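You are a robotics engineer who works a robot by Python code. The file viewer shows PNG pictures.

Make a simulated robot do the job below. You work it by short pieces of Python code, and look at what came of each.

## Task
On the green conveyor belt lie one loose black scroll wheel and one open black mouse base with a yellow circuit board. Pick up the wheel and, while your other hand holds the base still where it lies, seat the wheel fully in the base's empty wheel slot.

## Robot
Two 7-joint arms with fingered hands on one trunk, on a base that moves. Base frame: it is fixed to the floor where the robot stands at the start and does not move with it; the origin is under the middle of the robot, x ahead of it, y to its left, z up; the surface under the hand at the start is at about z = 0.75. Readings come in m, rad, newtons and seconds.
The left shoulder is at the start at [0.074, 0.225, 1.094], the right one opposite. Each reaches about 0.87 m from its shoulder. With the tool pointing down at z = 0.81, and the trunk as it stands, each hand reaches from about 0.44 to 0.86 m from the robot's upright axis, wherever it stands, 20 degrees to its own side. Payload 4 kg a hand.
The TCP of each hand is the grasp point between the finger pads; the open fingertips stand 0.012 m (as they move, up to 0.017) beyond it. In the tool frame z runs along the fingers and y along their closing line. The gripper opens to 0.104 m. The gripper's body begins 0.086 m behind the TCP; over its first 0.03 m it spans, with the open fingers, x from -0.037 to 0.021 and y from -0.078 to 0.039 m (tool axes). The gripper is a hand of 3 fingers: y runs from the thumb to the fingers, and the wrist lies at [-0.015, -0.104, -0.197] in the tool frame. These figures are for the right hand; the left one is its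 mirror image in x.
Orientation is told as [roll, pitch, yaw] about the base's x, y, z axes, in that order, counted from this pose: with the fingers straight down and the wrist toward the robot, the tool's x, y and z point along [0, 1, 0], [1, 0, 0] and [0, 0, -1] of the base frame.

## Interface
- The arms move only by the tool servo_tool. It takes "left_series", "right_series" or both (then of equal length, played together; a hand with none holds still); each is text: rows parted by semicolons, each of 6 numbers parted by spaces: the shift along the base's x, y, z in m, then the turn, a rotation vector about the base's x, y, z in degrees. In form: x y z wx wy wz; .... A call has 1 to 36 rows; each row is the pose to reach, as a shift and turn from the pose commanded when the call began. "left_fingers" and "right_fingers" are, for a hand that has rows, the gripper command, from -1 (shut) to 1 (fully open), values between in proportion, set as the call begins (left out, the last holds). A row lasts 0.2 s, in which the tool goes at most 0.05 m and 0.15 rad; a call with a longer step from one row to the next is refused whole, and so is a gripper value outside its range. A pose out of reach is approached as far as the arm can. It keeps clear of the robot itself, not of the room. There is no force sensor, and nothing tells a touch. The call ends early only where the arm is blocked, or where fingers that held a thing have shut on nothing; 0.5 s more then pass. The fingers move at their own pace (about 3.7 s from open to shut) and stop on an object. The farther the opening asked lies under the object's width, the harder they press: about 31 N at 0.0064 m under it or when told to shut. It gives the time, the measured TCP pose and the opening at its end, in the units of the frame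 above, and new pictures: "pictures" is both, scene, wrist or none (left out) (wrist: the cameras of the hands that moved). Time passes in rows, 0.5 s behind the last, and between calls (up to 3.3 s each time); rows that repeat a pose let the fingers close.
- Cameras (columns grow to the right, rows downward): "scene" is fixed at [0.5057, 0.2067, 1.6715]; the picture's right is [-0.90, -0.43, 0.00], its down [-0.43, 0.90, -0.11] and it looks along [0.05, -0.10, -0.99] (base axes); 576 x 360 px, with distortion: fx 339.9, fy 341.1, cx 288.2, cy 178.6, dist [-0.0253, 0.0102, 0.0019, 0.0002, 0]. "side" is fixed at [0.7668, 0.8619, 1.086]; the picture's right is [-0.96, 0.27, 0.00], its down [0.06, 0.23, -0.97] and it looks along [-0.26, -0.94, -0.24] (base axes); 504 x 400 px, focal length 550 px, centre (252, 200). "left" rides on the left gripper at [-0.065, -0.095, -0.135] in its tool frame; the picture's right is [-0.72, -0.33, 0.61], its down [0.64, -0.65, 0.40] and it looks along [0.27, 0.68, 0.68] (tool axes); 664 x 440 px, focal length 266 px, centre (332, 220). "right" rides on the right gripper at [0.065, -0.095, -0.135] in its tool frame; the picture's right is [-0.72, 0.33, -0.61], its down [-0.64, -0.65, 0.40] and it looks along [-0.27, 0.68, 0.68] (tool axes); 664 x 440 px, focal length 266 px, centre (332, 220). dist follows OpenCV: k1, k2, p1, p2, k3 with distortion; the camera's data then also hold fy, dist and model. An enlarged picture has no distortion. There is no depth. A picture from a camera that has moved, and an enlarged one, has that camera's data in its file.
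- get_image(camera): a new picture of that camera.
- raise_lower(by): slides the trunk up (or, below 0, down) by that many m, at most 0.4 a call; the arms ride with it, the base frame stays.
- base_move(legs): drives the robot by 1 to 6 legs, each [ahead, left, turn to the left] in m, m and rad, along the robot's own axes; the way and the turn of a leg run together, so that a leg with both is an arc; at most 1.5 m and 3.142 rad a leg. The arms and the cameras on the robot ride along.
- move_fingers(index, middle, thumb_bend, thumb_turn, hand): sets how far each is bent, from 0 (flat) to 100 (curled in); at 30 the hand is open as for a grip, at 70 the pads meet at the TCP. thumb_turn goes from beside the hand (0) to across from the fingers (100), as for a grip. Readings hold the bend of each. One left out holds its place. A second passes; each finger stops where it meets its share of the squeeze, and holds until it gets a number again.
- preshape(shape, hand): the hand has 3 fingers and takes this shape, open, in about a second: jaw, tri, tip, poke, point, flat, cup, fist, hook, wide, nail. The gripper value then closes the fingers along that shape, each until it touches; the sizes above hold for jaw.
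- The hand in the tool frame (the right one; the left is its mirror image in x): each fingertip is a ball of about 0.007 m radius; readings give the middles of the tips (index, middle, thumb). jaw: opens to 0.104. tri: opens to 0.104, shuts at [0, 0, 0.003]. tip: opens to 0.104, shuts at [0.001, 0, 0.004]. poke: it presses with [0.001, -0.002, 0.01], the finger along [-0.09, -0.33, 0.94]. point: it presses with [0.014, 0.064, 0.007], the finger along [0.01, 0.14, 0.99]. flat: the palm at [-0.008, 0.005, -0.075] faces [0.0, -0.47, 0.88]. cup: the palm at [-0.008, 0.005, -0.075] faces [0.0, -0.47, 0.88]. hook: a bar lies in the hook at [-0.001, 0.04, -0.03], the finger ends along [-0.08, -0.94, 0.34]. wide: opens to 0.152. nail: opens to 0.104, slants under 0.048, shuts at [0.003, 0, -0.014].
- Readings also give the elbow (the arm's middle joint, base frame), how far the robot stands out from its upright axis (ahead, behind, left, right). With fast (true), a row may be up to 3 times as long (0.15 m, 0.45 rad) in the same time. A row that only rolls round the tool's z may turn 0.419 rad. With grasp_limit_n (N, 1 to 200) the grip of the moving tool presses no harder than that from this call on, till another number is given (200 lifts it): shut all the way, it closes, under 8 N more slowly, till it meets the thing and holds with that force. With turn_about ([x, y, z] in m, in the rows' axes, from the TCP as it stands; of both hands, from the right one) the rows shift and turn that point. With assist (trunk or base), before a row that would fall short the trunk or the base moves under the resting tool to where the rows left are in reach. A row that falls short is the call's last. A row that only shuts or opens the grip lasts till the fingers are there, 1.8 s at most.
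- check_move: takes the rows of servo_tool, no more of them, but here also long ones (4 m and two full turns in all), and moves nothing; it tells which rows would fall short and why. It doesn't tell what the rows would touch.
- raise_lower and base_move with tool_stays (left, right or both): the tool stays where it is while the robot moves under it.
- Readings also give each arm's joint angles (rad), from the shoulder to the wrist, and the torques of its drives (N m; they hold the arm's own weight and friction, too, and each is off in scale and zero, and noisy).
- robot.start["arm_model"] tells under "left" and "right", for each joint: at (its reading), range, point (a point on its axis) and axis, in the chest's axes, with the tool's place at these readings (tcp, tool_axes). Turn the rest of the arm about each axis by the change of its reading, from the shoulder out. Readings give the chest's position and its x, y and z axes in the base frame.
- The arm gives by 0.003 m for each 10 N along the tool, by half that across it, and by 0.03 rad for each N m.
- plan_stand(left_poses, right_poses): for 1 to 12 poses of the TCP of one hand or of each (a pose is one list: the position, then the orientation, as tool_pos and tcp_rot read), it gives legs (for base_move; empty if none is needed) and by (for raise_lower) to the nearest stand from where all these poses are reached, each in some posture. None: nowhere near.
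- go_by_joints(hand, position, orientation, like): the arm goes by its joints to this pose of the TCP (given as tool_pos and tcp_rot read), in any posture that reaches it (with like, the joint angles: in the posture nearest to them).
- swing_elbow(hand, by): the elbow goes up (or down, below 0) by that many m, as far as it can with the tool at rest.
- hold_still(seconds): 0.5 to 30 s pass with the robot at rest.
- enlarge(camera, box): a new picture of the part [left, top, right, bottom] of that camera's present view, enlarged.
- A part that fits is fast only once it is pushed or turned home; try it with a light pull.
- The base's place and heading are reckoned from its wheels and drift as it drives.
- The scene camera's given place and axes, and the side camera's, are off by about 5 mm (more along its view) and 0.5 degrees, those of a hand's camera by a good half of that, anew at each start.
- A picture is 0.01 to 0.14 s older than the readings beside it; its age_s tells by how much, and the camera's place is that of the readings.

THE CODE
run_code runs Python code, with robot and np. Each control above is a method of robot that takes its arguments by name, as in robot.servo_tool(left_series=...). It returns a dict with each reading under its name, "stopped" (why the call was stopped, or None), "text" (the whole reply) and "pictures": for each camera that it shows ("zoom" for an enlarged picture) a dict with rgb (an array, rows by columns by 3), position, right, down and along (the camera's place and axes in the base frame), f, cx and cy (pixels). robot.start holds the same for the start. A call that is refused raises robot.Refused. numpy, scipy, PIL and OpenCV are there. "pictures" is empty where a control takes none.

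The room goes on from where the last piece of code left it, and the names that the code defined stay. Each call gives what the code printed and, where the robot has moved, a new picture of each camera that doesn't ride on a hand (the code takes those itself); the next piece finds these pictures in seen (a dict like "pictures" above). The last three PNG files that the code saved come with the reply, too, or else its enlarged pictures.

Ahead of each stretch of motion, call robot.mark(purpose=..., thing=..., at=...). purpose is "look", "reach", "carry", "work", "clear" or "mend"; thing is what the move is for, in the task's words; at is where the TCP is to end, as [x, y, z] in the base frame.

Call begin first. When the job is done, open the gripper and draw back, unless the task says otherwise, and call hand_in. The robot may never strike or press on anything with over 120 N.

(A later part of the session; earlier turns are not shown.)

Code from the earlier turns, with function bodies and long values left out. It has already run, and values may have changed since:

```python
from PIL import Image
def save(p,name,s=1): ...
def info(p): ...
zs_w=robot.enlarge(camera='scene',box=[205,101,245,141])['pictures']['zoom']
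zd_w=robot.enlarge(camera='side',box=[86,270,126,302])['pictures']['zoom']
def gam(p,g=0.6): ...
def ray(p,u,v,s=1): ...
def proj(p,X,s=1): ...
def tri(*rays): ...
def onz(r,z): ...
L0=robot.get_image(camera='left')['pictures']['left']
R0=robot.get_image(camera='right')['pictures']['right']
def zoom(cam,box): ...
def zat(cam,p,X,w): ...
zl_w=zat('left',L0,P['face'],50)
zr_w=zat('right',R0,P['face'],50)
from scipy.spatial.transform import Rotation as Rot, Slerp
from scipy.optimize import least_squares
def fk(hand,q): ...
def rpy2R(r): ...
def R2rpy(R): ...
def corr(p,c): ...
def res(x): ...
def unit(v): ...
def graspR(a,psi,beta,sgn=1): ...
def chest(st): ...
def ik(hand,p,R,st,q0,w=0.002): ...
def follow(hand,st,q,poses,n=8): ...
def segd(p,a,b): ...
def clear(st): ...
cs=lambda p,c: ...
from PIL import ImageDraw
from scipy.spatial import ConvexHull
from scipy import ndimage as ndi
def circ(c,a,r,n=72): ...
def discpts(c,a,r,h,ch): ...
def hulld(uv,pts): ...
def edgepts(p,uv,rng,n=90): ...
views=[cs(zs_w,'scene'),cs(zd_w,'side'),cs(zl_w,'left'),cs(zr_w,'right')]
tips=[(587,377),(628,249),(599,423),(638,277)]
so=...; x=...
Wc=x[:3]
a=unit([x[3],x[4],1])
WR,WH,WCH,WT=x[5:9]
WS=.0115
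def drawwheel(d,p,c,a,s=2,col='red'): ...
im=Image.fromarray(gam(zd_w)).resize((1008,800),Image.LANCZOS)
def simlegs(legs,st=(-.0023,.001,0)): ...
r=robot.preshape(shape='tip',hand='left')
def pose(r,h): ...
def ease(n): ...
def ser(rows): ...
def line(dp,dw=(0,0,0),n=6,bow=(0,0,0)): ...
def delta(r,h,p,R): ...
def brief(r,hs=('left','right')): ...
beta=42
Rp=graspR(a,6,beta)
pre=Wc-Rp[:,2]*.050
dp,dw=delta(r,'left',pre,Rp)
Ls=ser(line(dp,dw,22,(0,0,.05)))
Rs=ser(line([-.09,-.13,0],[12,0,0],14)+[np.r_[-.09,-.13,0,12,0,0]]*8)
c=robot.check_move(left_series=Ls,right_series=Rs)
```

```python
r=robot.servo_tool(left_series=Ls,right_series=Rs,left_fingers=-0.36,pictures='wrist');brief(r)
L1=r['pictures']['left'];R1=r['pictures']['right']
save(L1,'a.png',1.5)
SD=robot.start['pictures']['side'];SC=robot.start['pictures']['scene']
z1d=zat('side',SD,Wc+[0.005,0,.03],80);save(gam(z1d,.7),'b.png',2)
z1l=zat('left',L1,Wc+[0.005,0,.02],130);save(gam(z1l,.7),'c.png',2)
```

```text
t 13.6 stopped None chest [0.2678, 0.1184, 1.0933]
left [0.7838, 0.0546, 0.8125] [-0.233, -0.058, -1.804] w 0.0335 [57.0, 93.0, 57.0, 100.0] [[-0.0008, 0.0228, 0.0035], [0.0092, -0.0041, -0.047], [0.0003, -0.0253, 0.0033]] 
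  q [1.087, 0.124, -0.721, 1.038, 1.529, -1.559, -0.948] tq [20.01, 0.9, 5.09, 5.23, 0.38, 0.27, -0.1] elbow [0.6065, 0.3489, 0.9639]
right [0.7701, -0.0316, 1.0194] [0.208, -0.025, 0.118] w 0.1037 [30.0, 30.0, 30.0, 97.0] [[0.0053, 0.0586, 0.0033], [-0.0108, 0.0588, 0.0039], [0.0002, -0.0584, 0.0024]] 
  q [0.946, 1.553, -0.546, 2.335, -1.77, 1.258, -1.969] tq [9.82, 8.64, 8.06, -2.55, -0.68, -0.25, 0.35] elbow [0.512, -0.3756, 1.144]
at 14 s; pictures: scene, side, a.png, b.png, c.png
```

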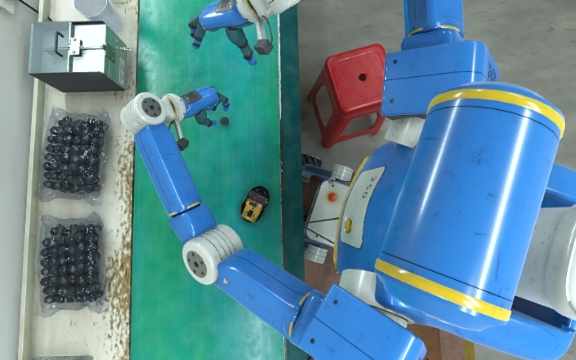

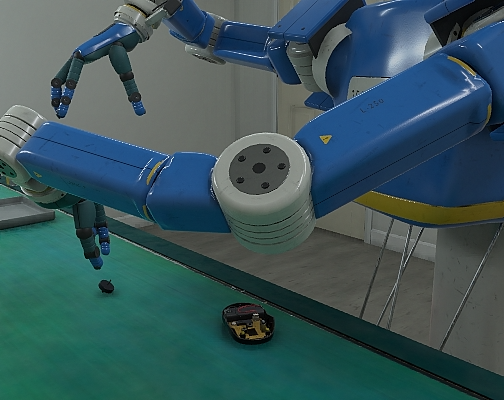

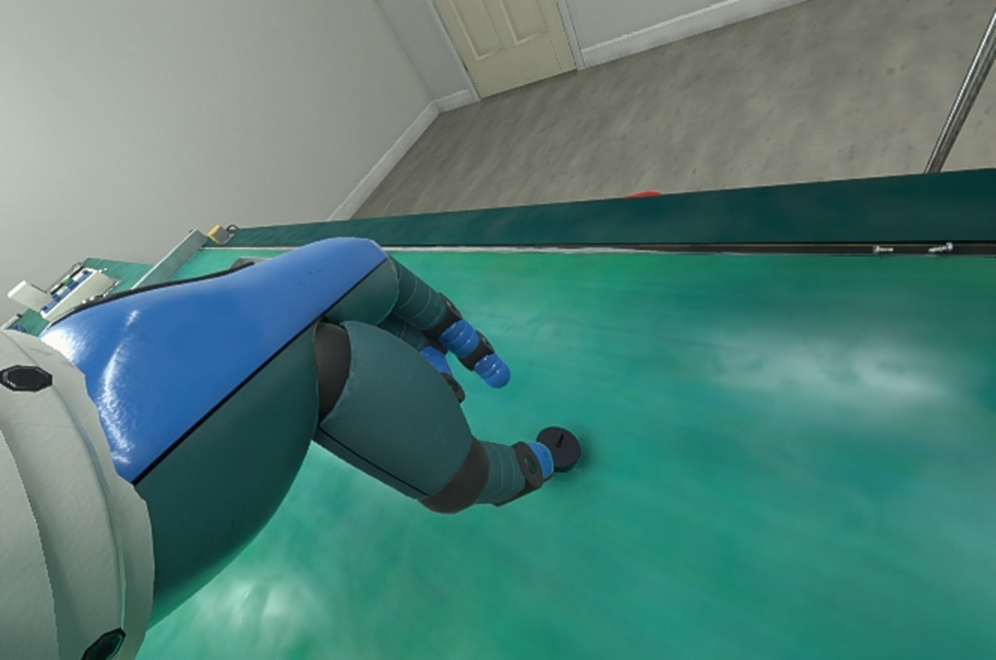

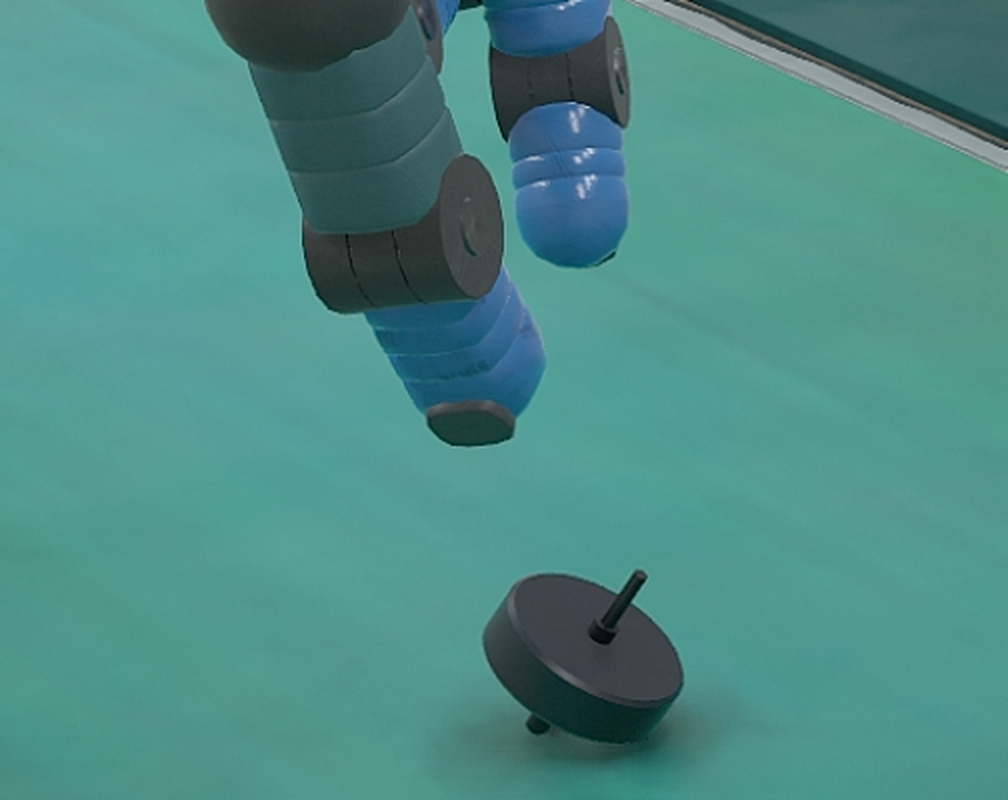

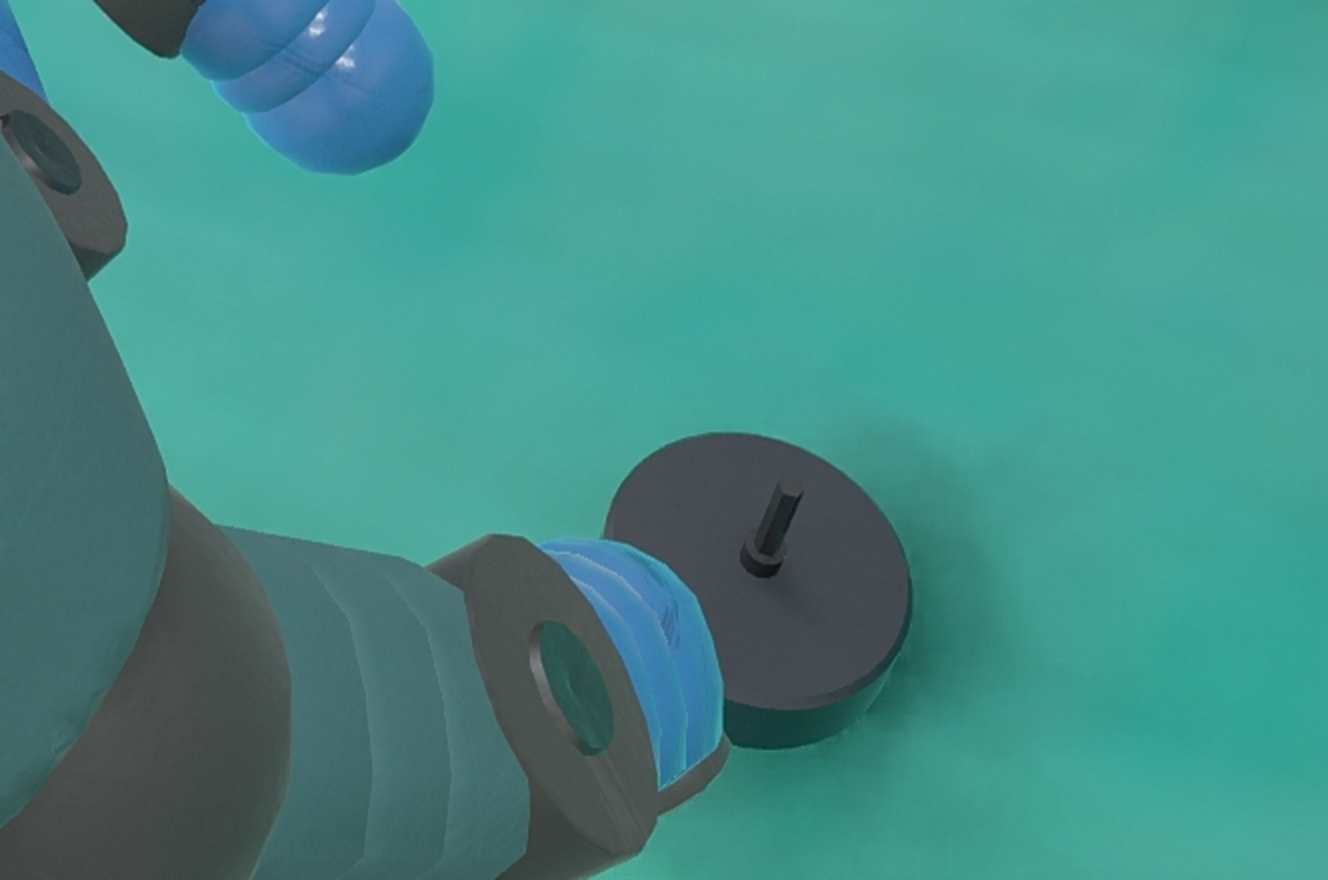

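```python
def tipsW(r,h): p,R=pose(r,h);return p+np.array(r[h+'_fingertips'])@R.T
def ball(d,p,X,rad,s=2,col='yellow'):
    pts=circ(X,unit(X-p['position']),rad,36)
    for u,v in np.vstack([proj(p,pts,s),proj(p,X,s)]): d.ellipse([u-1.5,v-1.5,u+1.5,v+1.5],fill=col)
def canvas(p,g=.7,s=2):
    im=Image.fromarray(gam(p,g));im=im.resize((im.width*s,im.height*s),Image.LANCZOS);return im,ImageDraw.Draw(im)
z1s=zat('scene',SC,Wc+[0.005,0,.03],64);z1r=zat('right',R1,Wc+[0.005,0,.03],100)
T=tipsW(r,'left');print(T)
for p,c,n in((z1d,'side','a'),(z1s,'scene','b'),(z1r,'right','c')):
    im,d=canvas(p);q=cs(p,c);ball(d,q,T[0],.007);ball(d,q,T[2],.0078);drawwheel(d,q,Wc,a);im.save(n+'.png')
print(proj(z1l,np.array([T[0],T[2],Wc+a*WT,Wc+a*WH]),2))
```

```text
[[0.777  0.0326 0.8106]
 [0.8046 0.0565 0.8558]
 [0.7891 0.0791 0.8078]]
[[354.5428  42.7729]
 [611.8879 648.525 ]
 [857.0937 397.1117]
 [824.3996 474.4646]]
at 14 s; pictures: a.png, b.png, c.png
```

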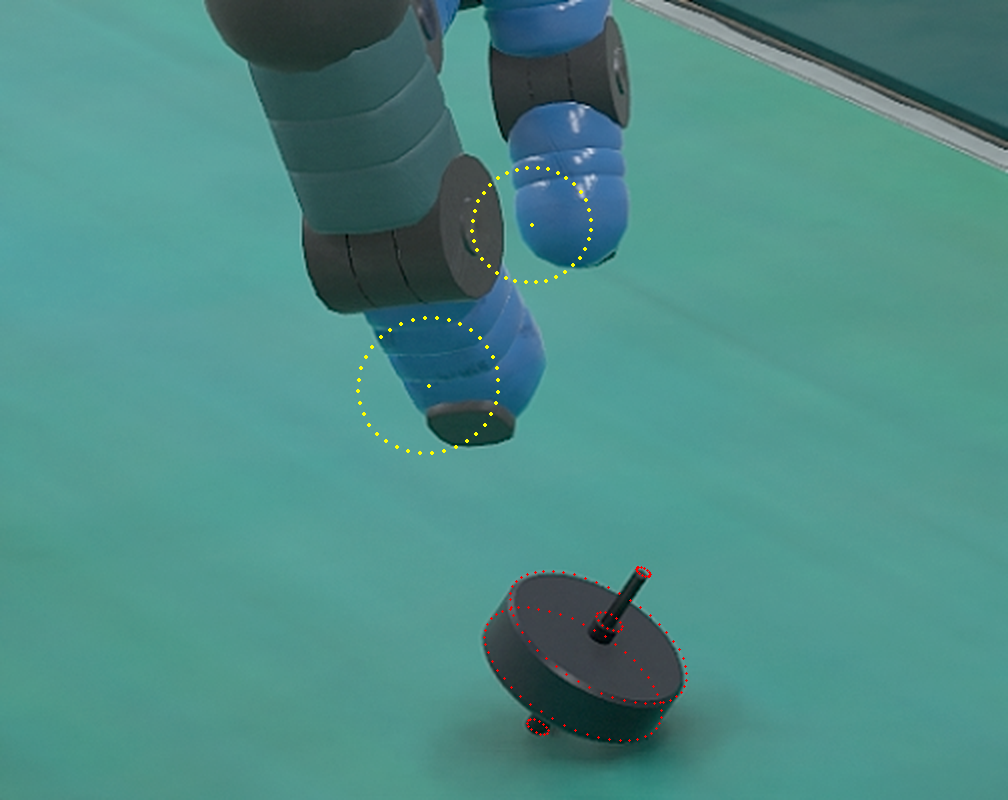

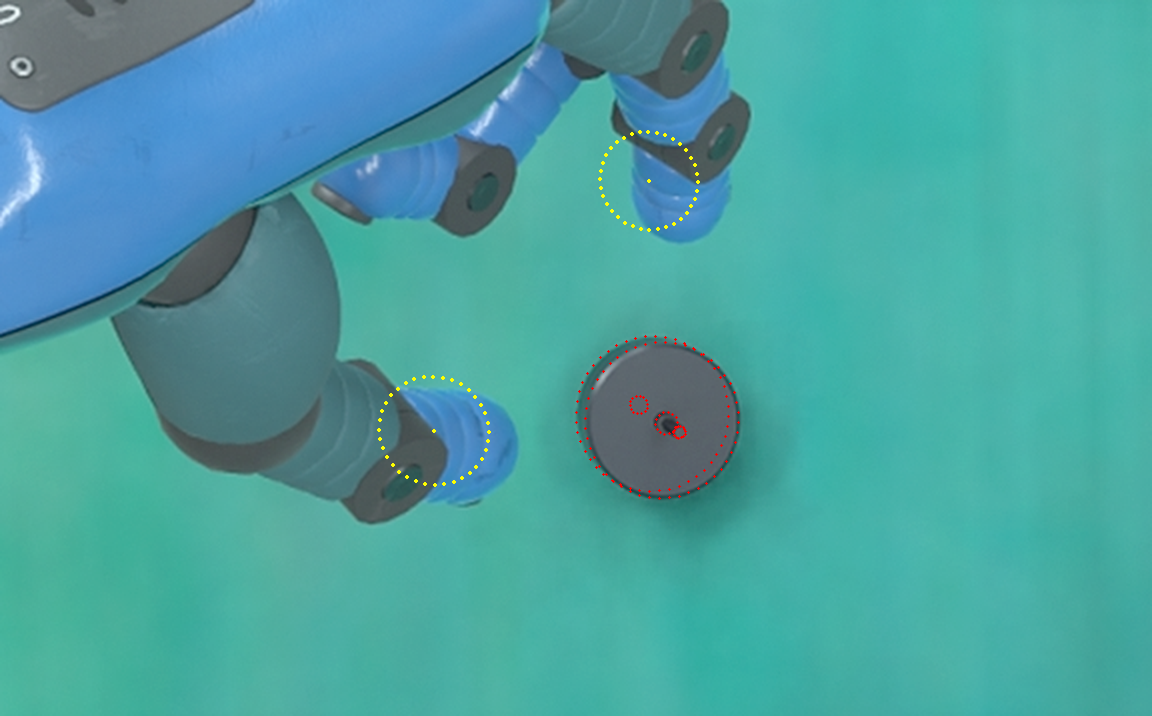

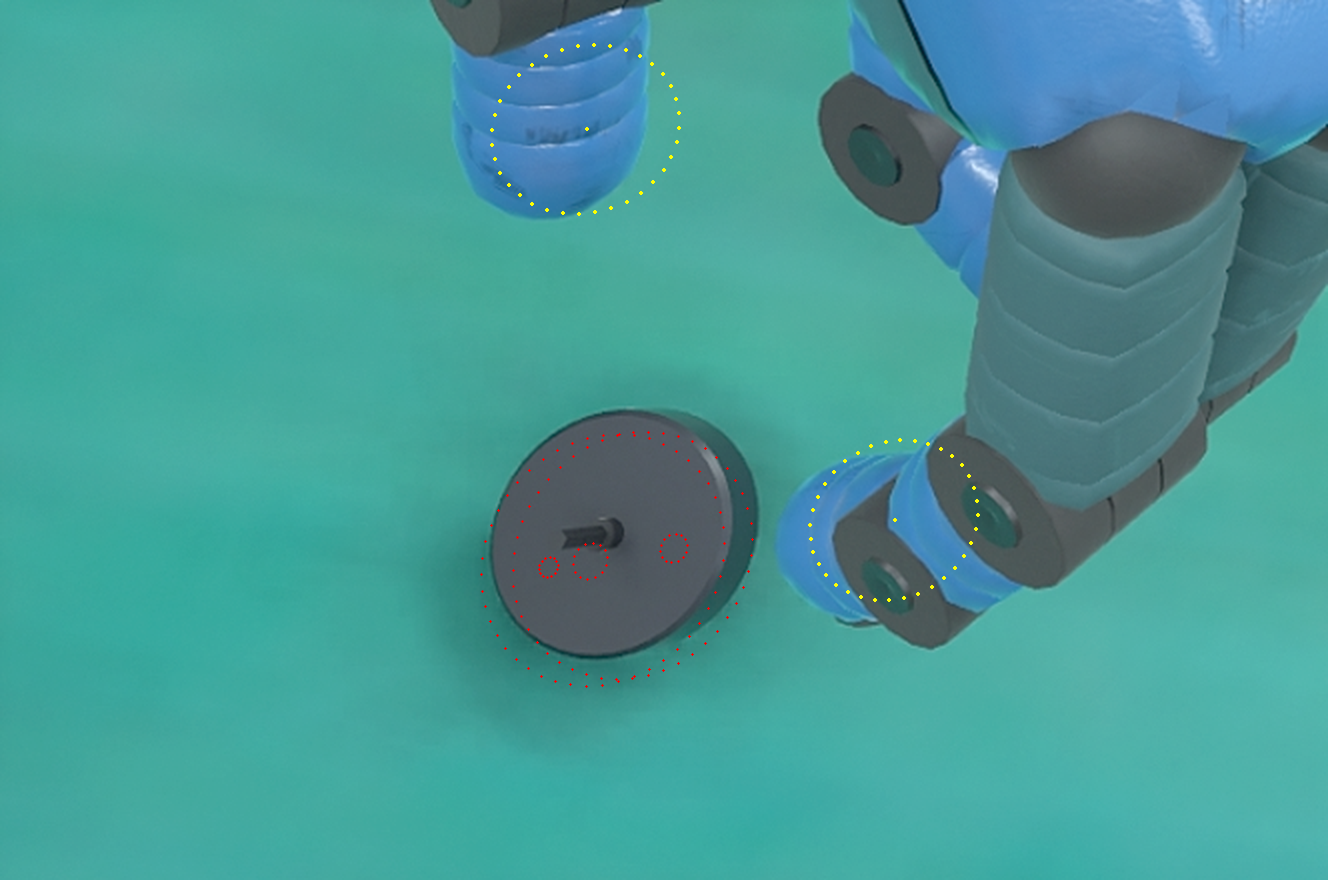

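```python
BE={('side',0):[(517,205),(629,210),(578,267),(535,250),(620,240)],
('scene',0):[(636,210),(655,235),(682,242),(712,232),(730,198)],
('right',0):[(778,540),(790,497),(825,467),(790,580),(825,612)],
('left',0):[(433,75),(420,130),(385,163),(345,175),(300,165),(262,138),(420,30)],
('side',2):[(546,355),(538,390),(520,415),(540,325),(420,405)],
('scene',2):[(518,445),(510,415),(490,397),(510,475),(490,495)],
('right',2):[(470,180),(500,208),(555,219),(605,203),(635,165)],
('left',2):[(720,670),(700,600),(660,560),(720,740),(620,543)]}
WO={'side':((640,574),(601,635)),'scene':((677,431),(663,420)),'right':((558,539),(608,533)),'left':((790,485),(761,560))}
V={'side':cs(z1d,'side'),'scene':cs(z1s,'scene'),'right':z1r,'left':z1l}
def f(x):
    B={0:x[0:3],2:x[3:6]};rad={0:x[6],2:x[7]};r_=[]
    for i,c in enumerate(V):
        cc=x[8+6*i:14+6*i];q=corr(V[c],cc)
        for k in(0,2):
            for uv in BE[c,k]:
                o,d=ray(q,*uv,2);r_.append((np.linalg.norm(np.cross(B[k]-o,d))-rad[k])/2e-4)
        for X,uv in zip((Wc+a*WT,Wc+a*WH),WO[c]):
            o,d=ray(q,*uv,2);r_+=list(np.cross(X-o,d)/1.5e-4)
        r_+=list(cc[:3]/(.001 if i<2 else .006))+list(cc[3:]/(.001 if i<2 else .008))
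    return np.array(r_)
so=least_squares(f,np.r_[T[0],T[2],.007,.0078,np.zeros(24)],x_scale=1e-3)
Bi,Bt=so.x[:3],so.x[3:6];print(Bi,Bt,(Bi-T[0])*1e3,(Bt-T[2])*1e3,so.x[6:8],np.std(so.fun));print(so.x[8:].reshape(4,6))
print('closing',unit(Bi-Bt),'dot a',unit(Bi-Bt)@a,np.linalg.norm(Bi-Bt))
```

```text
[0.7714 0.0328 0.8123] [0.7834 0.0795 0.8107] [-5.5825  0.1841  1.6712] [-5.7818  0.4205  2.9039] [0.0068 0.0079] 0.6910331650210912
[[-0.0001 -0.0002  0.0001 -0.0001 -0.0004 -0.0005]
 [ 0.0002 -0.0001  0.0001 -0.      0.0004  0.0003]
 [-0.006  -0.0003  0.0002 -0.0051 -0.0041  0.0096]
 [-0.0086  0.0001  0.003  -0.     -0.0046 -0.0011]]
closing [-0.2484 -0.9681  0.0335] dot a -0.011015857465367256 0.0482344946162001
at 14 s; pictures: none, as the robot has not moved
```

```python
cl=unit(T[0]-T[2]);up=unit(np.cross(a,cl));up*=np.sign(up[2])
M=(Bi+Bt)/2+.00055*cl;Mt=Wc+.0032*up
dp=Mt-M;print(dp,up)
OFF=((Bi-T[0])+(Bt-T[2]))/2
robot.mark(purpose='reach',thing='scroll wheel',at=list(pose(r,'left')[0]+dp))
r=robot.servo_tool(left_series=ser(line(dp,n=8)),pictures='wrist');brief(r,['left'])
L2=r['pictures']['left']
T=tipsW(r,'left')+OFF
z2d=zat('side',SD,Wc+[0,0,.005],50);z2s=zat('scene',SC,Wc,44);z2r=zat('right',R1,Wc,70);z2l=zat('left',L2,Wc-OFF,110)
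def grid(ims,name,cols=2,w=800):
    ims=[i.resize((w,int(i.height*w/i.width)),Image.LANCZOS) for i in ims];h=max(i.height for i in ims)
    G=Image.new('RGB',(w*cols,h*((len(ims)+cols-1)//cols)))
    for k,i in enumerate(ims):G.paste(i,(w*(k%cols),h*(k//cols)))
    G.save(name)
c1=so.x[8:].reshape(4,6)
ims=[]
for p,q in((z2d,cs(z2d,'side')),(z2s,cs(z2s,'scene')),(z2r,corr(z2r,c1[2])),(z2l,corr(z2l,c1[3]))):
    im,d=canvas(p);ball(d,q,T[0],.0068);ball(d,q,T[2],.0079);drawwheel(d,q,Wc,a);ims.append(im)
ims[0].save('a.png');ims[3].save('b.png');grid(ims[1:3],'c.png')
for k in(0,2):print((T[k]-Wc)@np.array([a,cl,up]).T*1000)
```

```text
[-0.0009 -0.0005 -0.0465] [ 0.8014 -0.1751  0.5719]
t 15.6 stopped None chest [0.2678, 0.1183, 1.0933]
left [0.7828, 0.0534, 0.7643] [-0.233, -0.058, -1.804] w 0.0339 [57.0, 93.0, 57.0, 100.0] [[-0.0008, 0.0228, 0.0035], [0.0092, -0.0041, -0.047], [0.0003, -0.0253, 0.0033]] 
  q [1.04, 0.089, -0.747, 0.956, 1.494, -1.51, -1.038] tq [20.47, -0.28, 4.77, 5.22, 0.32, 0.23, -0.1] elbow [0.6005, 0.3394, 0.9447]
[-1.184  24.1608  2.223 ]
[ -1.8132 -23.9522   2.223 ]
at 16 s; pictures: scene, side, a.png, b.png, c.png
```

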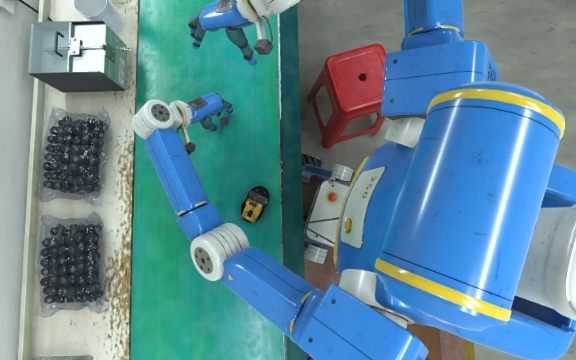

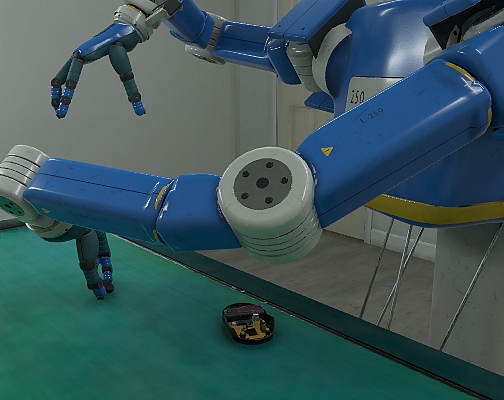

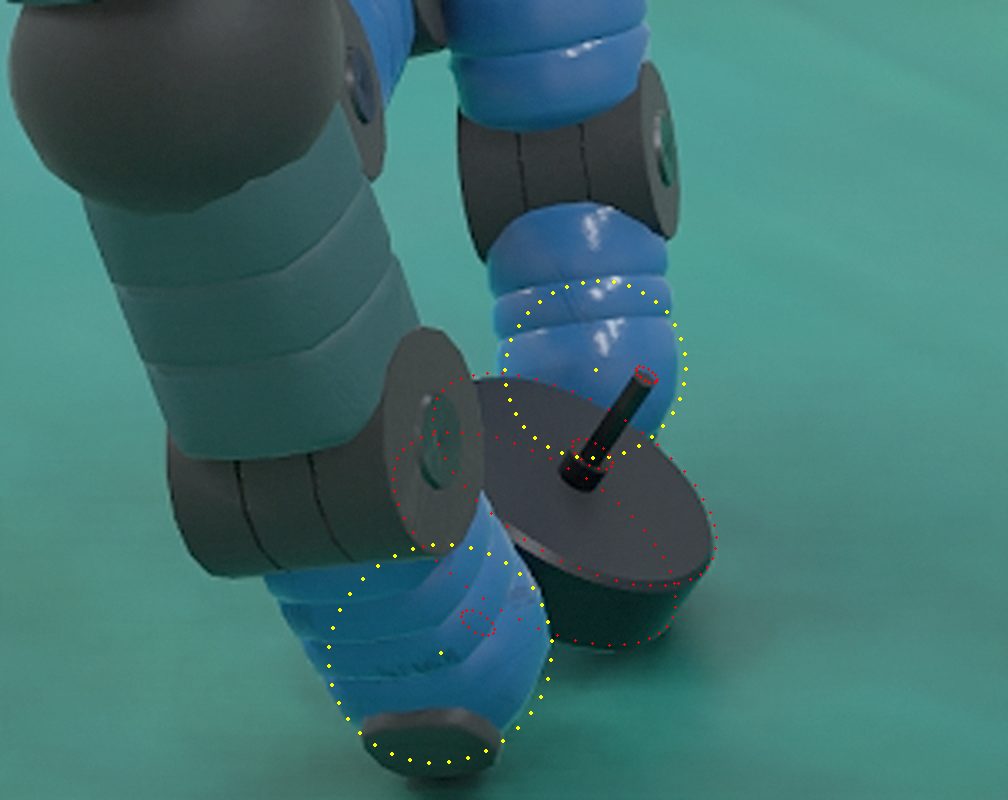

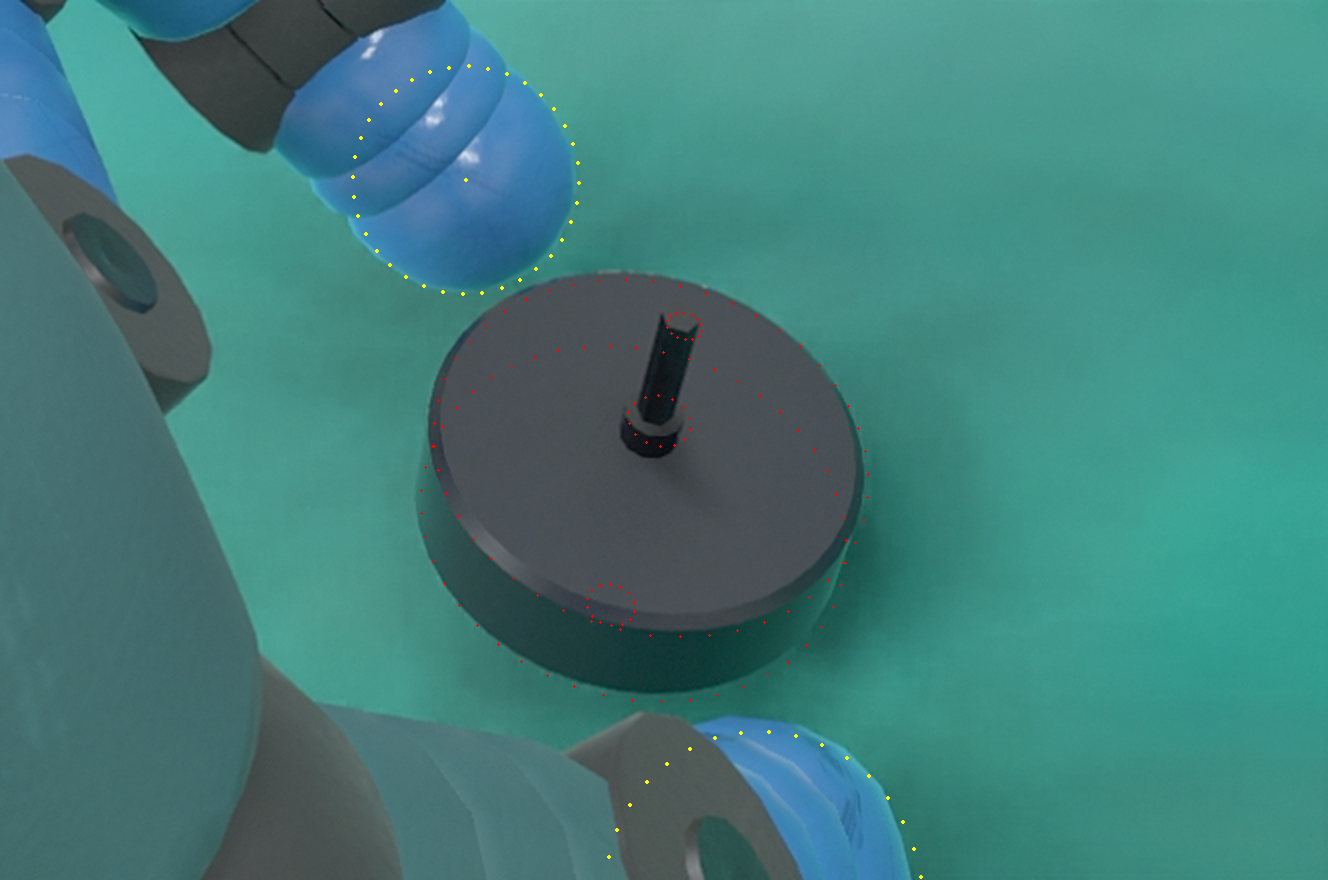

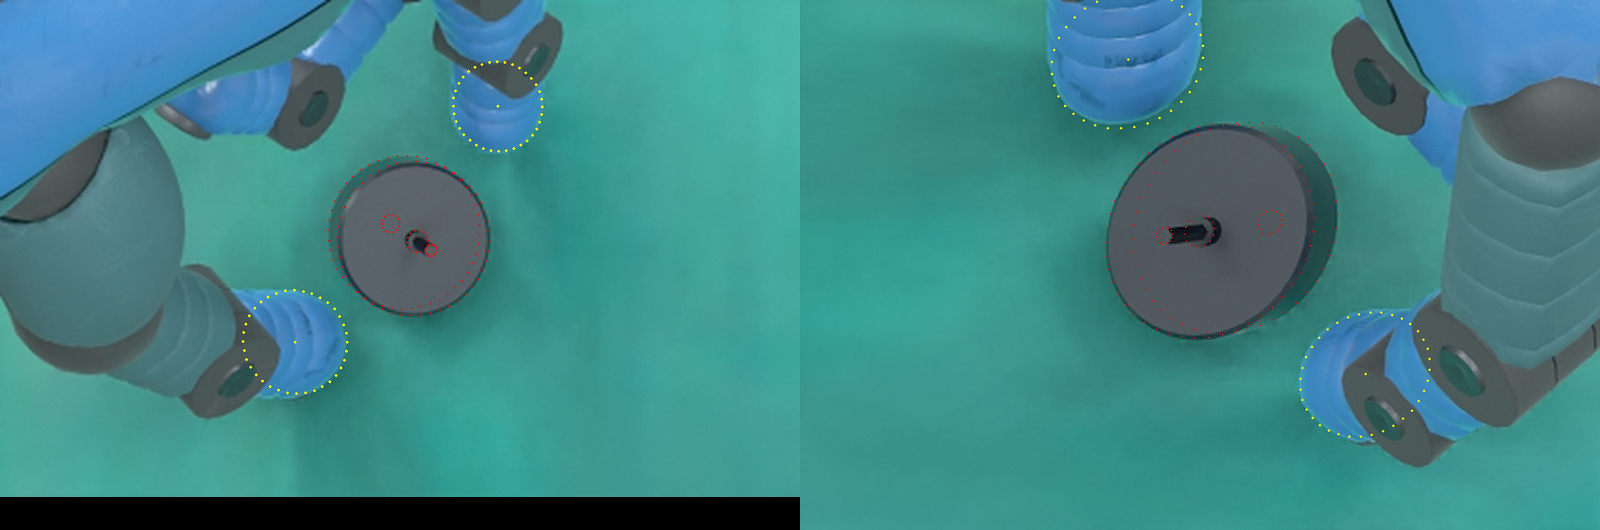

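```python
M=(T[0]+T[2])/2+.00055*cl;dp=Mt-M;print(dp)
r=robot.servo_tool(left_series=ser(line(dp,n=2)));brief(r,['left'])
T=tipsW(r,'left')+OFF
for k in(0,2):print((T[k]-Wc)@np.array([a,cl,up]).T*1000)
g=robot.get_image(camera='left');print(g['text'][:300]);L2=g['pictures']['left']
z2d=zat('side',SD,Wc+[0,0,.005],50);z2s=zat('scene',SC,Wc,44);z2r=zat('right',R1,Wc,70);z2l=zat('left',L2,Wc-OFF,110)
ims=[]
for p,q in((z2d,cs(z2d,'side')),(z2s,cs(z2s,'scene')),(z2r,corr(z2r,c1[2])),(z2l,corr(z2l,c1[3]))):
    im,d=canvas(p);ball(d,q,T[0],.0068);ball(d,q,T[2],.0079);drawwheel(d,q,Wc,a);ims.append(im)
grid(ims,'c.png')
```

```text
[0.0001 0.0007 0.0017]
t 17.2 stopped None chest [0.2677, 0.1184, 1.0933]
left [0.7838, 0.0559, 0.7667] [-0.233, -0.058, -1.804] w 0.0339 [57.0, 93.0, 57.0, 100.0] [[-0.0008, 0.0228, 0.0035], [0.0092, -0.0041, -0.047], [0.0003, -0.0253, 0.0033]] 
  q [1.037, 0.096, -0.745, 0.974, 1.494, -1.513, -1.028] tq [19.24, 0.53, 4.6, 5.84, 0.34, 0.22, -0.09] elbow [0.5993, 0.3397, 0.9463]
[ 0.6852 21.6356  3.9593]
[  0.0559 -26.4774   3.9593]
taken
at 17 s; pictures: scene, side, c.png
```

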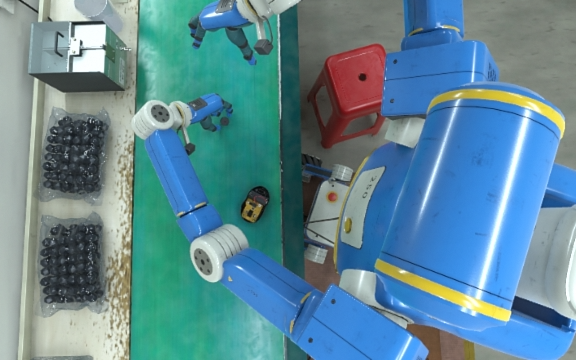

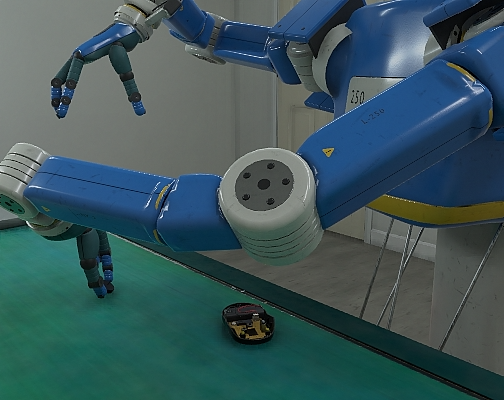

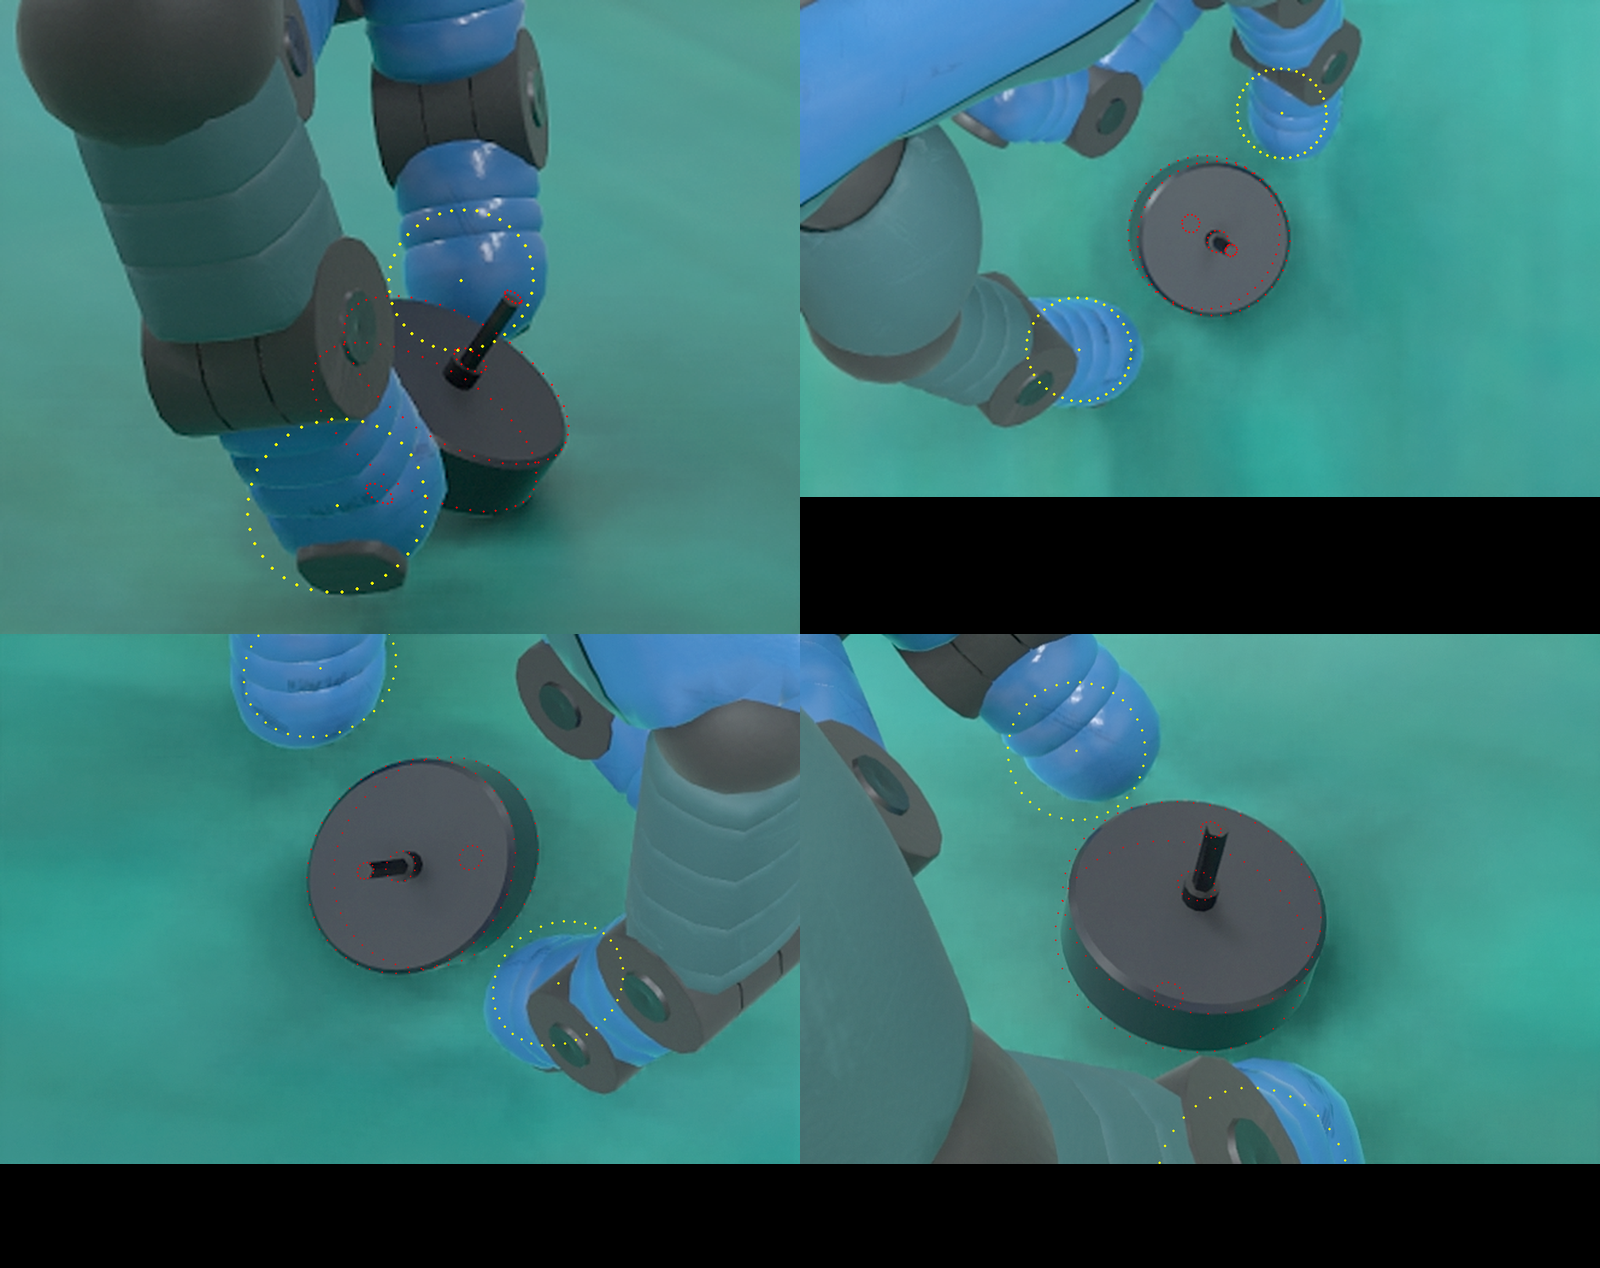

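```python
def camR(p): return np.stack([p['right'],p['down'],p['along']],1)
def orth(R): u,_,vt=np.linalg.svd(R);return u@vt
HC={}
for h,p in(('left',L0),('right',R0)):
    p0,Rt=pose(robot.start,h);HC[h]=(Rt.T@(p['position']-p0),orth(Rt.T@camR(p)));print(HC[h][0])
def campose(h,p):
    R=orth(camR(p))@HC[h][1].T;return p['position']-R@HC[h][0],R
def now(h):
    return campose(h,robot.get_image(camera=h)['pictures'][h])
for p in(L1,z1l,L2,z2l):
    pp,RR=campose('left',p);print(pp,R2rpy(RR))
pp,RR=now('left');print(pp,R2rpy(RR))
T=pp+np.array(r['left_fingertips'])@RR.T+OFF
for k in(0,2):print((T[k]-Wc)@np.array([a,cl,up]).T*1000)
z2d=zat('side',SD,Wc+[0,0,.005],50);z2s=zat('scene',SC,Wc,44);z2r=zat('right',R1,Wc,70);z2l=zat('left',L2,Wc-OFF,110)
ims=[]
for p,q in((z2d,cs(z2d,'side')),(z2s,cs(z2s,'scene')),(z2r,corr(z2r,c1[2])),(z2l,corr(z2l,c1[3]))):
    im,d=canvas(p);ball(d,q,T[0],.0068);ball(d,q,T[2],.0079);drawwheel(d,q,Wc,a);ims.append(im)
grid(ims,'c.png')
```

```text
[-0.065  -0.0946 -0.1342]
[ 0.0658 -0.0946 -0.1354]
[0.7849 0.0544 0.8117] [-0.2357 -0.0593 -1.807 ]
[0.7849 0.0544 0.8117] [-0.2357 -0.0593 -1.807 ]
[0.7824 0.0558 0.7671] [-0.2342 -0.0597 -1.8059]
[0.7824 0.0558 0.7671] [-0.2342 -0.0597 -1.8059]
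[0.7824 0.0558 0.7671] [-0.2342 -0.0597 -1.8059]
[ 1.8422 22.1397  3.1149]
[  1.094  -25.9731   3.1422]
at 17 s; pictures: c.png
```

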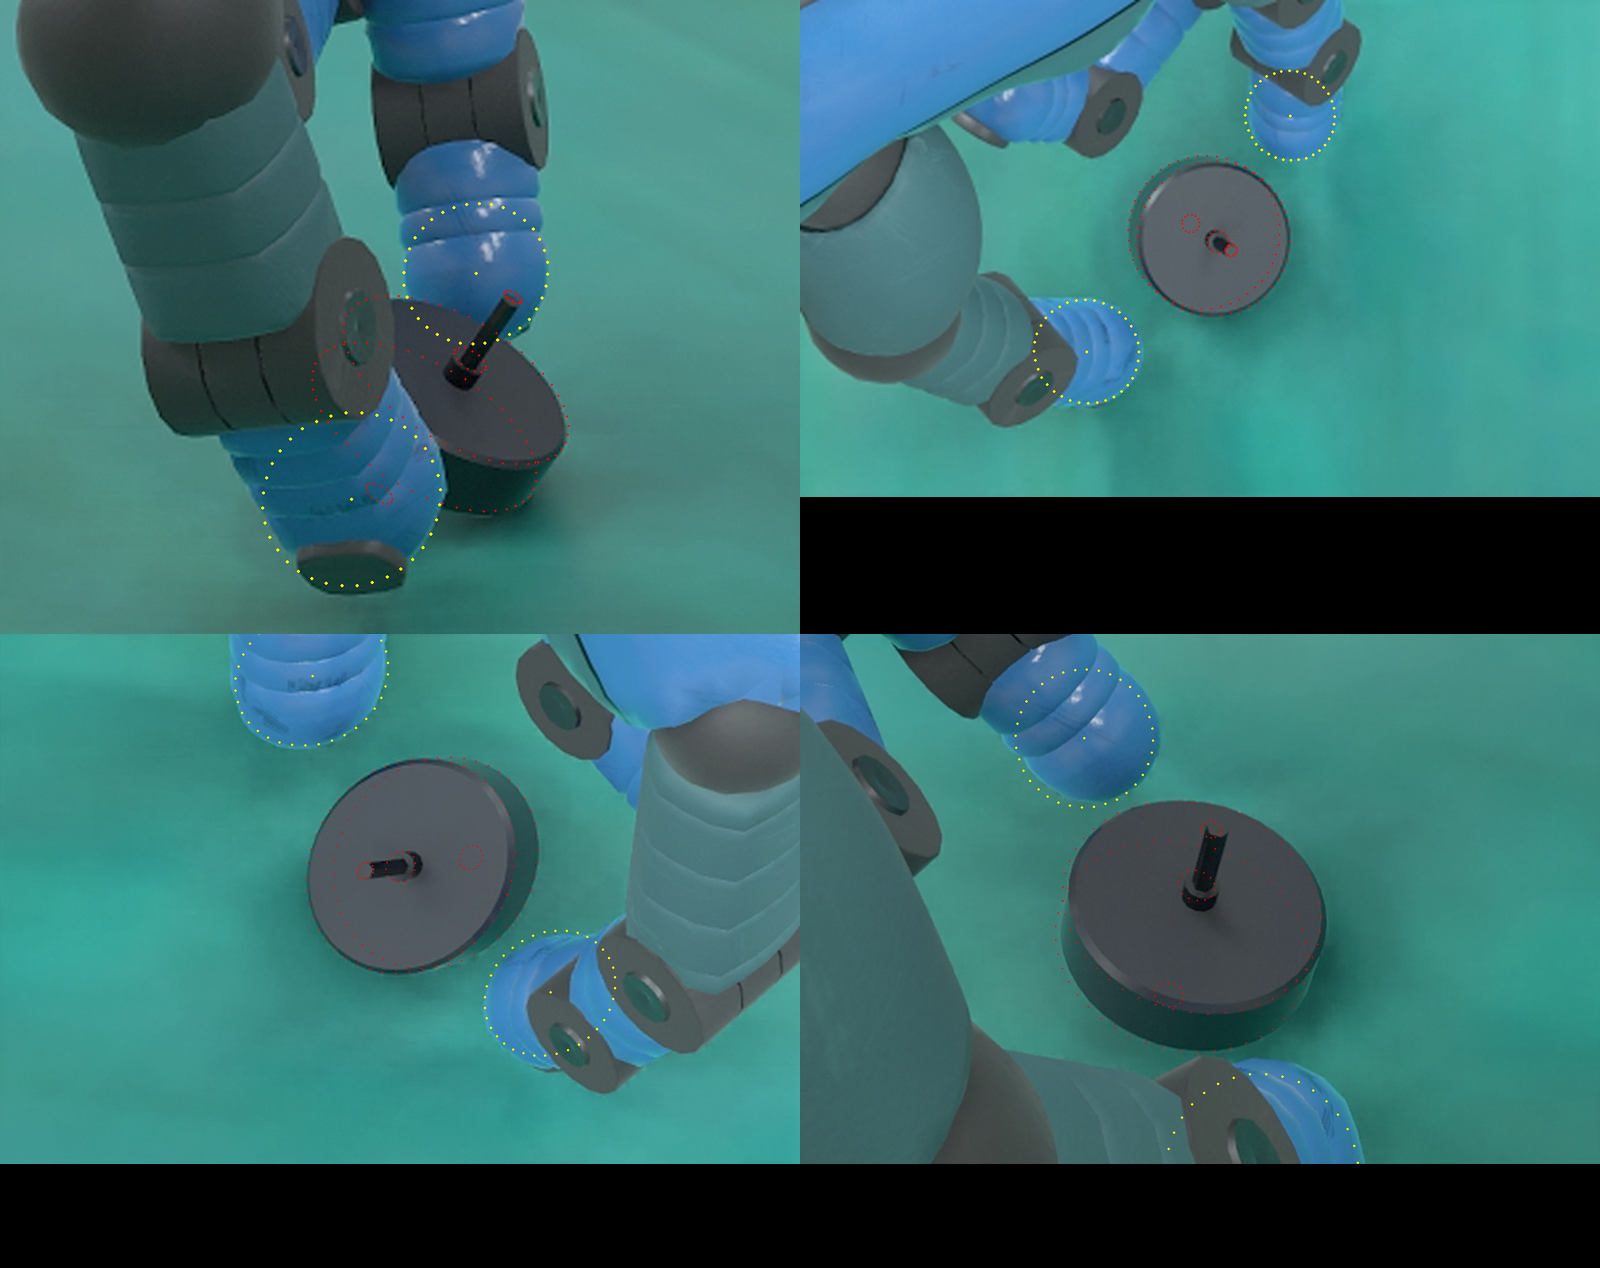

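```python
dp=0.7*(-.0015*a+.0012*cl);print(dp*1e3);pp0=pp
r=robot.servo_tool(left_series=ser(line(dp,n=4)));brief(r,['left'])
pp,RR=now('left');print(pp,R2rpy(RR),(pp-pp0)*1e3)
def showgrasp():
    global T,z2d,z2s,z2r,z2l
    T=pp+np.array(r['left_fingertips'])@RR.T+OFF
    for k in(0,2):print((T[k]-Wc)@np.array([a,cl,up]).T*1000)
    z2d=zat('side',SD,Wc+[0,0,.005],50);z2s=zat('scene',SC,Wc,44);z2r=zat('right',R1,Wc,70);z2l=zat('left',L2,Wc-OFF,110)
    ims=[]
    for p,q in((z2d,cs(z2d,'side')),(z2s,cs(z2s,'scene')),(z2r,corr(z2r,c1[2])),(z2l,corr(z2l,c1[3]))):
        im,d=canvas(p);ball(d,q,T[0],.0068);ball(d,q,T[2],.0079);drawwheel(d,q,Wc,a);ims.append(im)
    grid(ims,'c.png')
showgrasp()
```

```text
[ 0.3597 -0.9997 -0.8101]
t 18.1 stopped None chest [0.2678, 0.1183, 1.0933]
left [0.7826, 0.054, 0.766] [-0.233, -0.058, -1.804] w 0.0339 [57.0, 93.0, 57.0, 100.0] [[-0.0008, 0.0228, 0.0035], [0.0092, -0.0041, -0.047], [0.0003, -0.0253, 0.0033]] 
  q [1.038, 0.094, -0.745, 0.967, 1.496, -1.513, -1.031] tq [19.98, -0.22, 4.73, 5.52, 0.37, 0.23, -0.1] elbow [0.6017, 0.3394, 0.947]
[0.7824 0.0545 0.7678] [-0.2347 -0.0583 -1.8061] [-0.0554 -1.2907  0.6361]
[ 2.1395 23.433   3.6366]
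[  1.4409 -24.6799   3.7111]
at 18 s; pictures: scene, side, c.png
```

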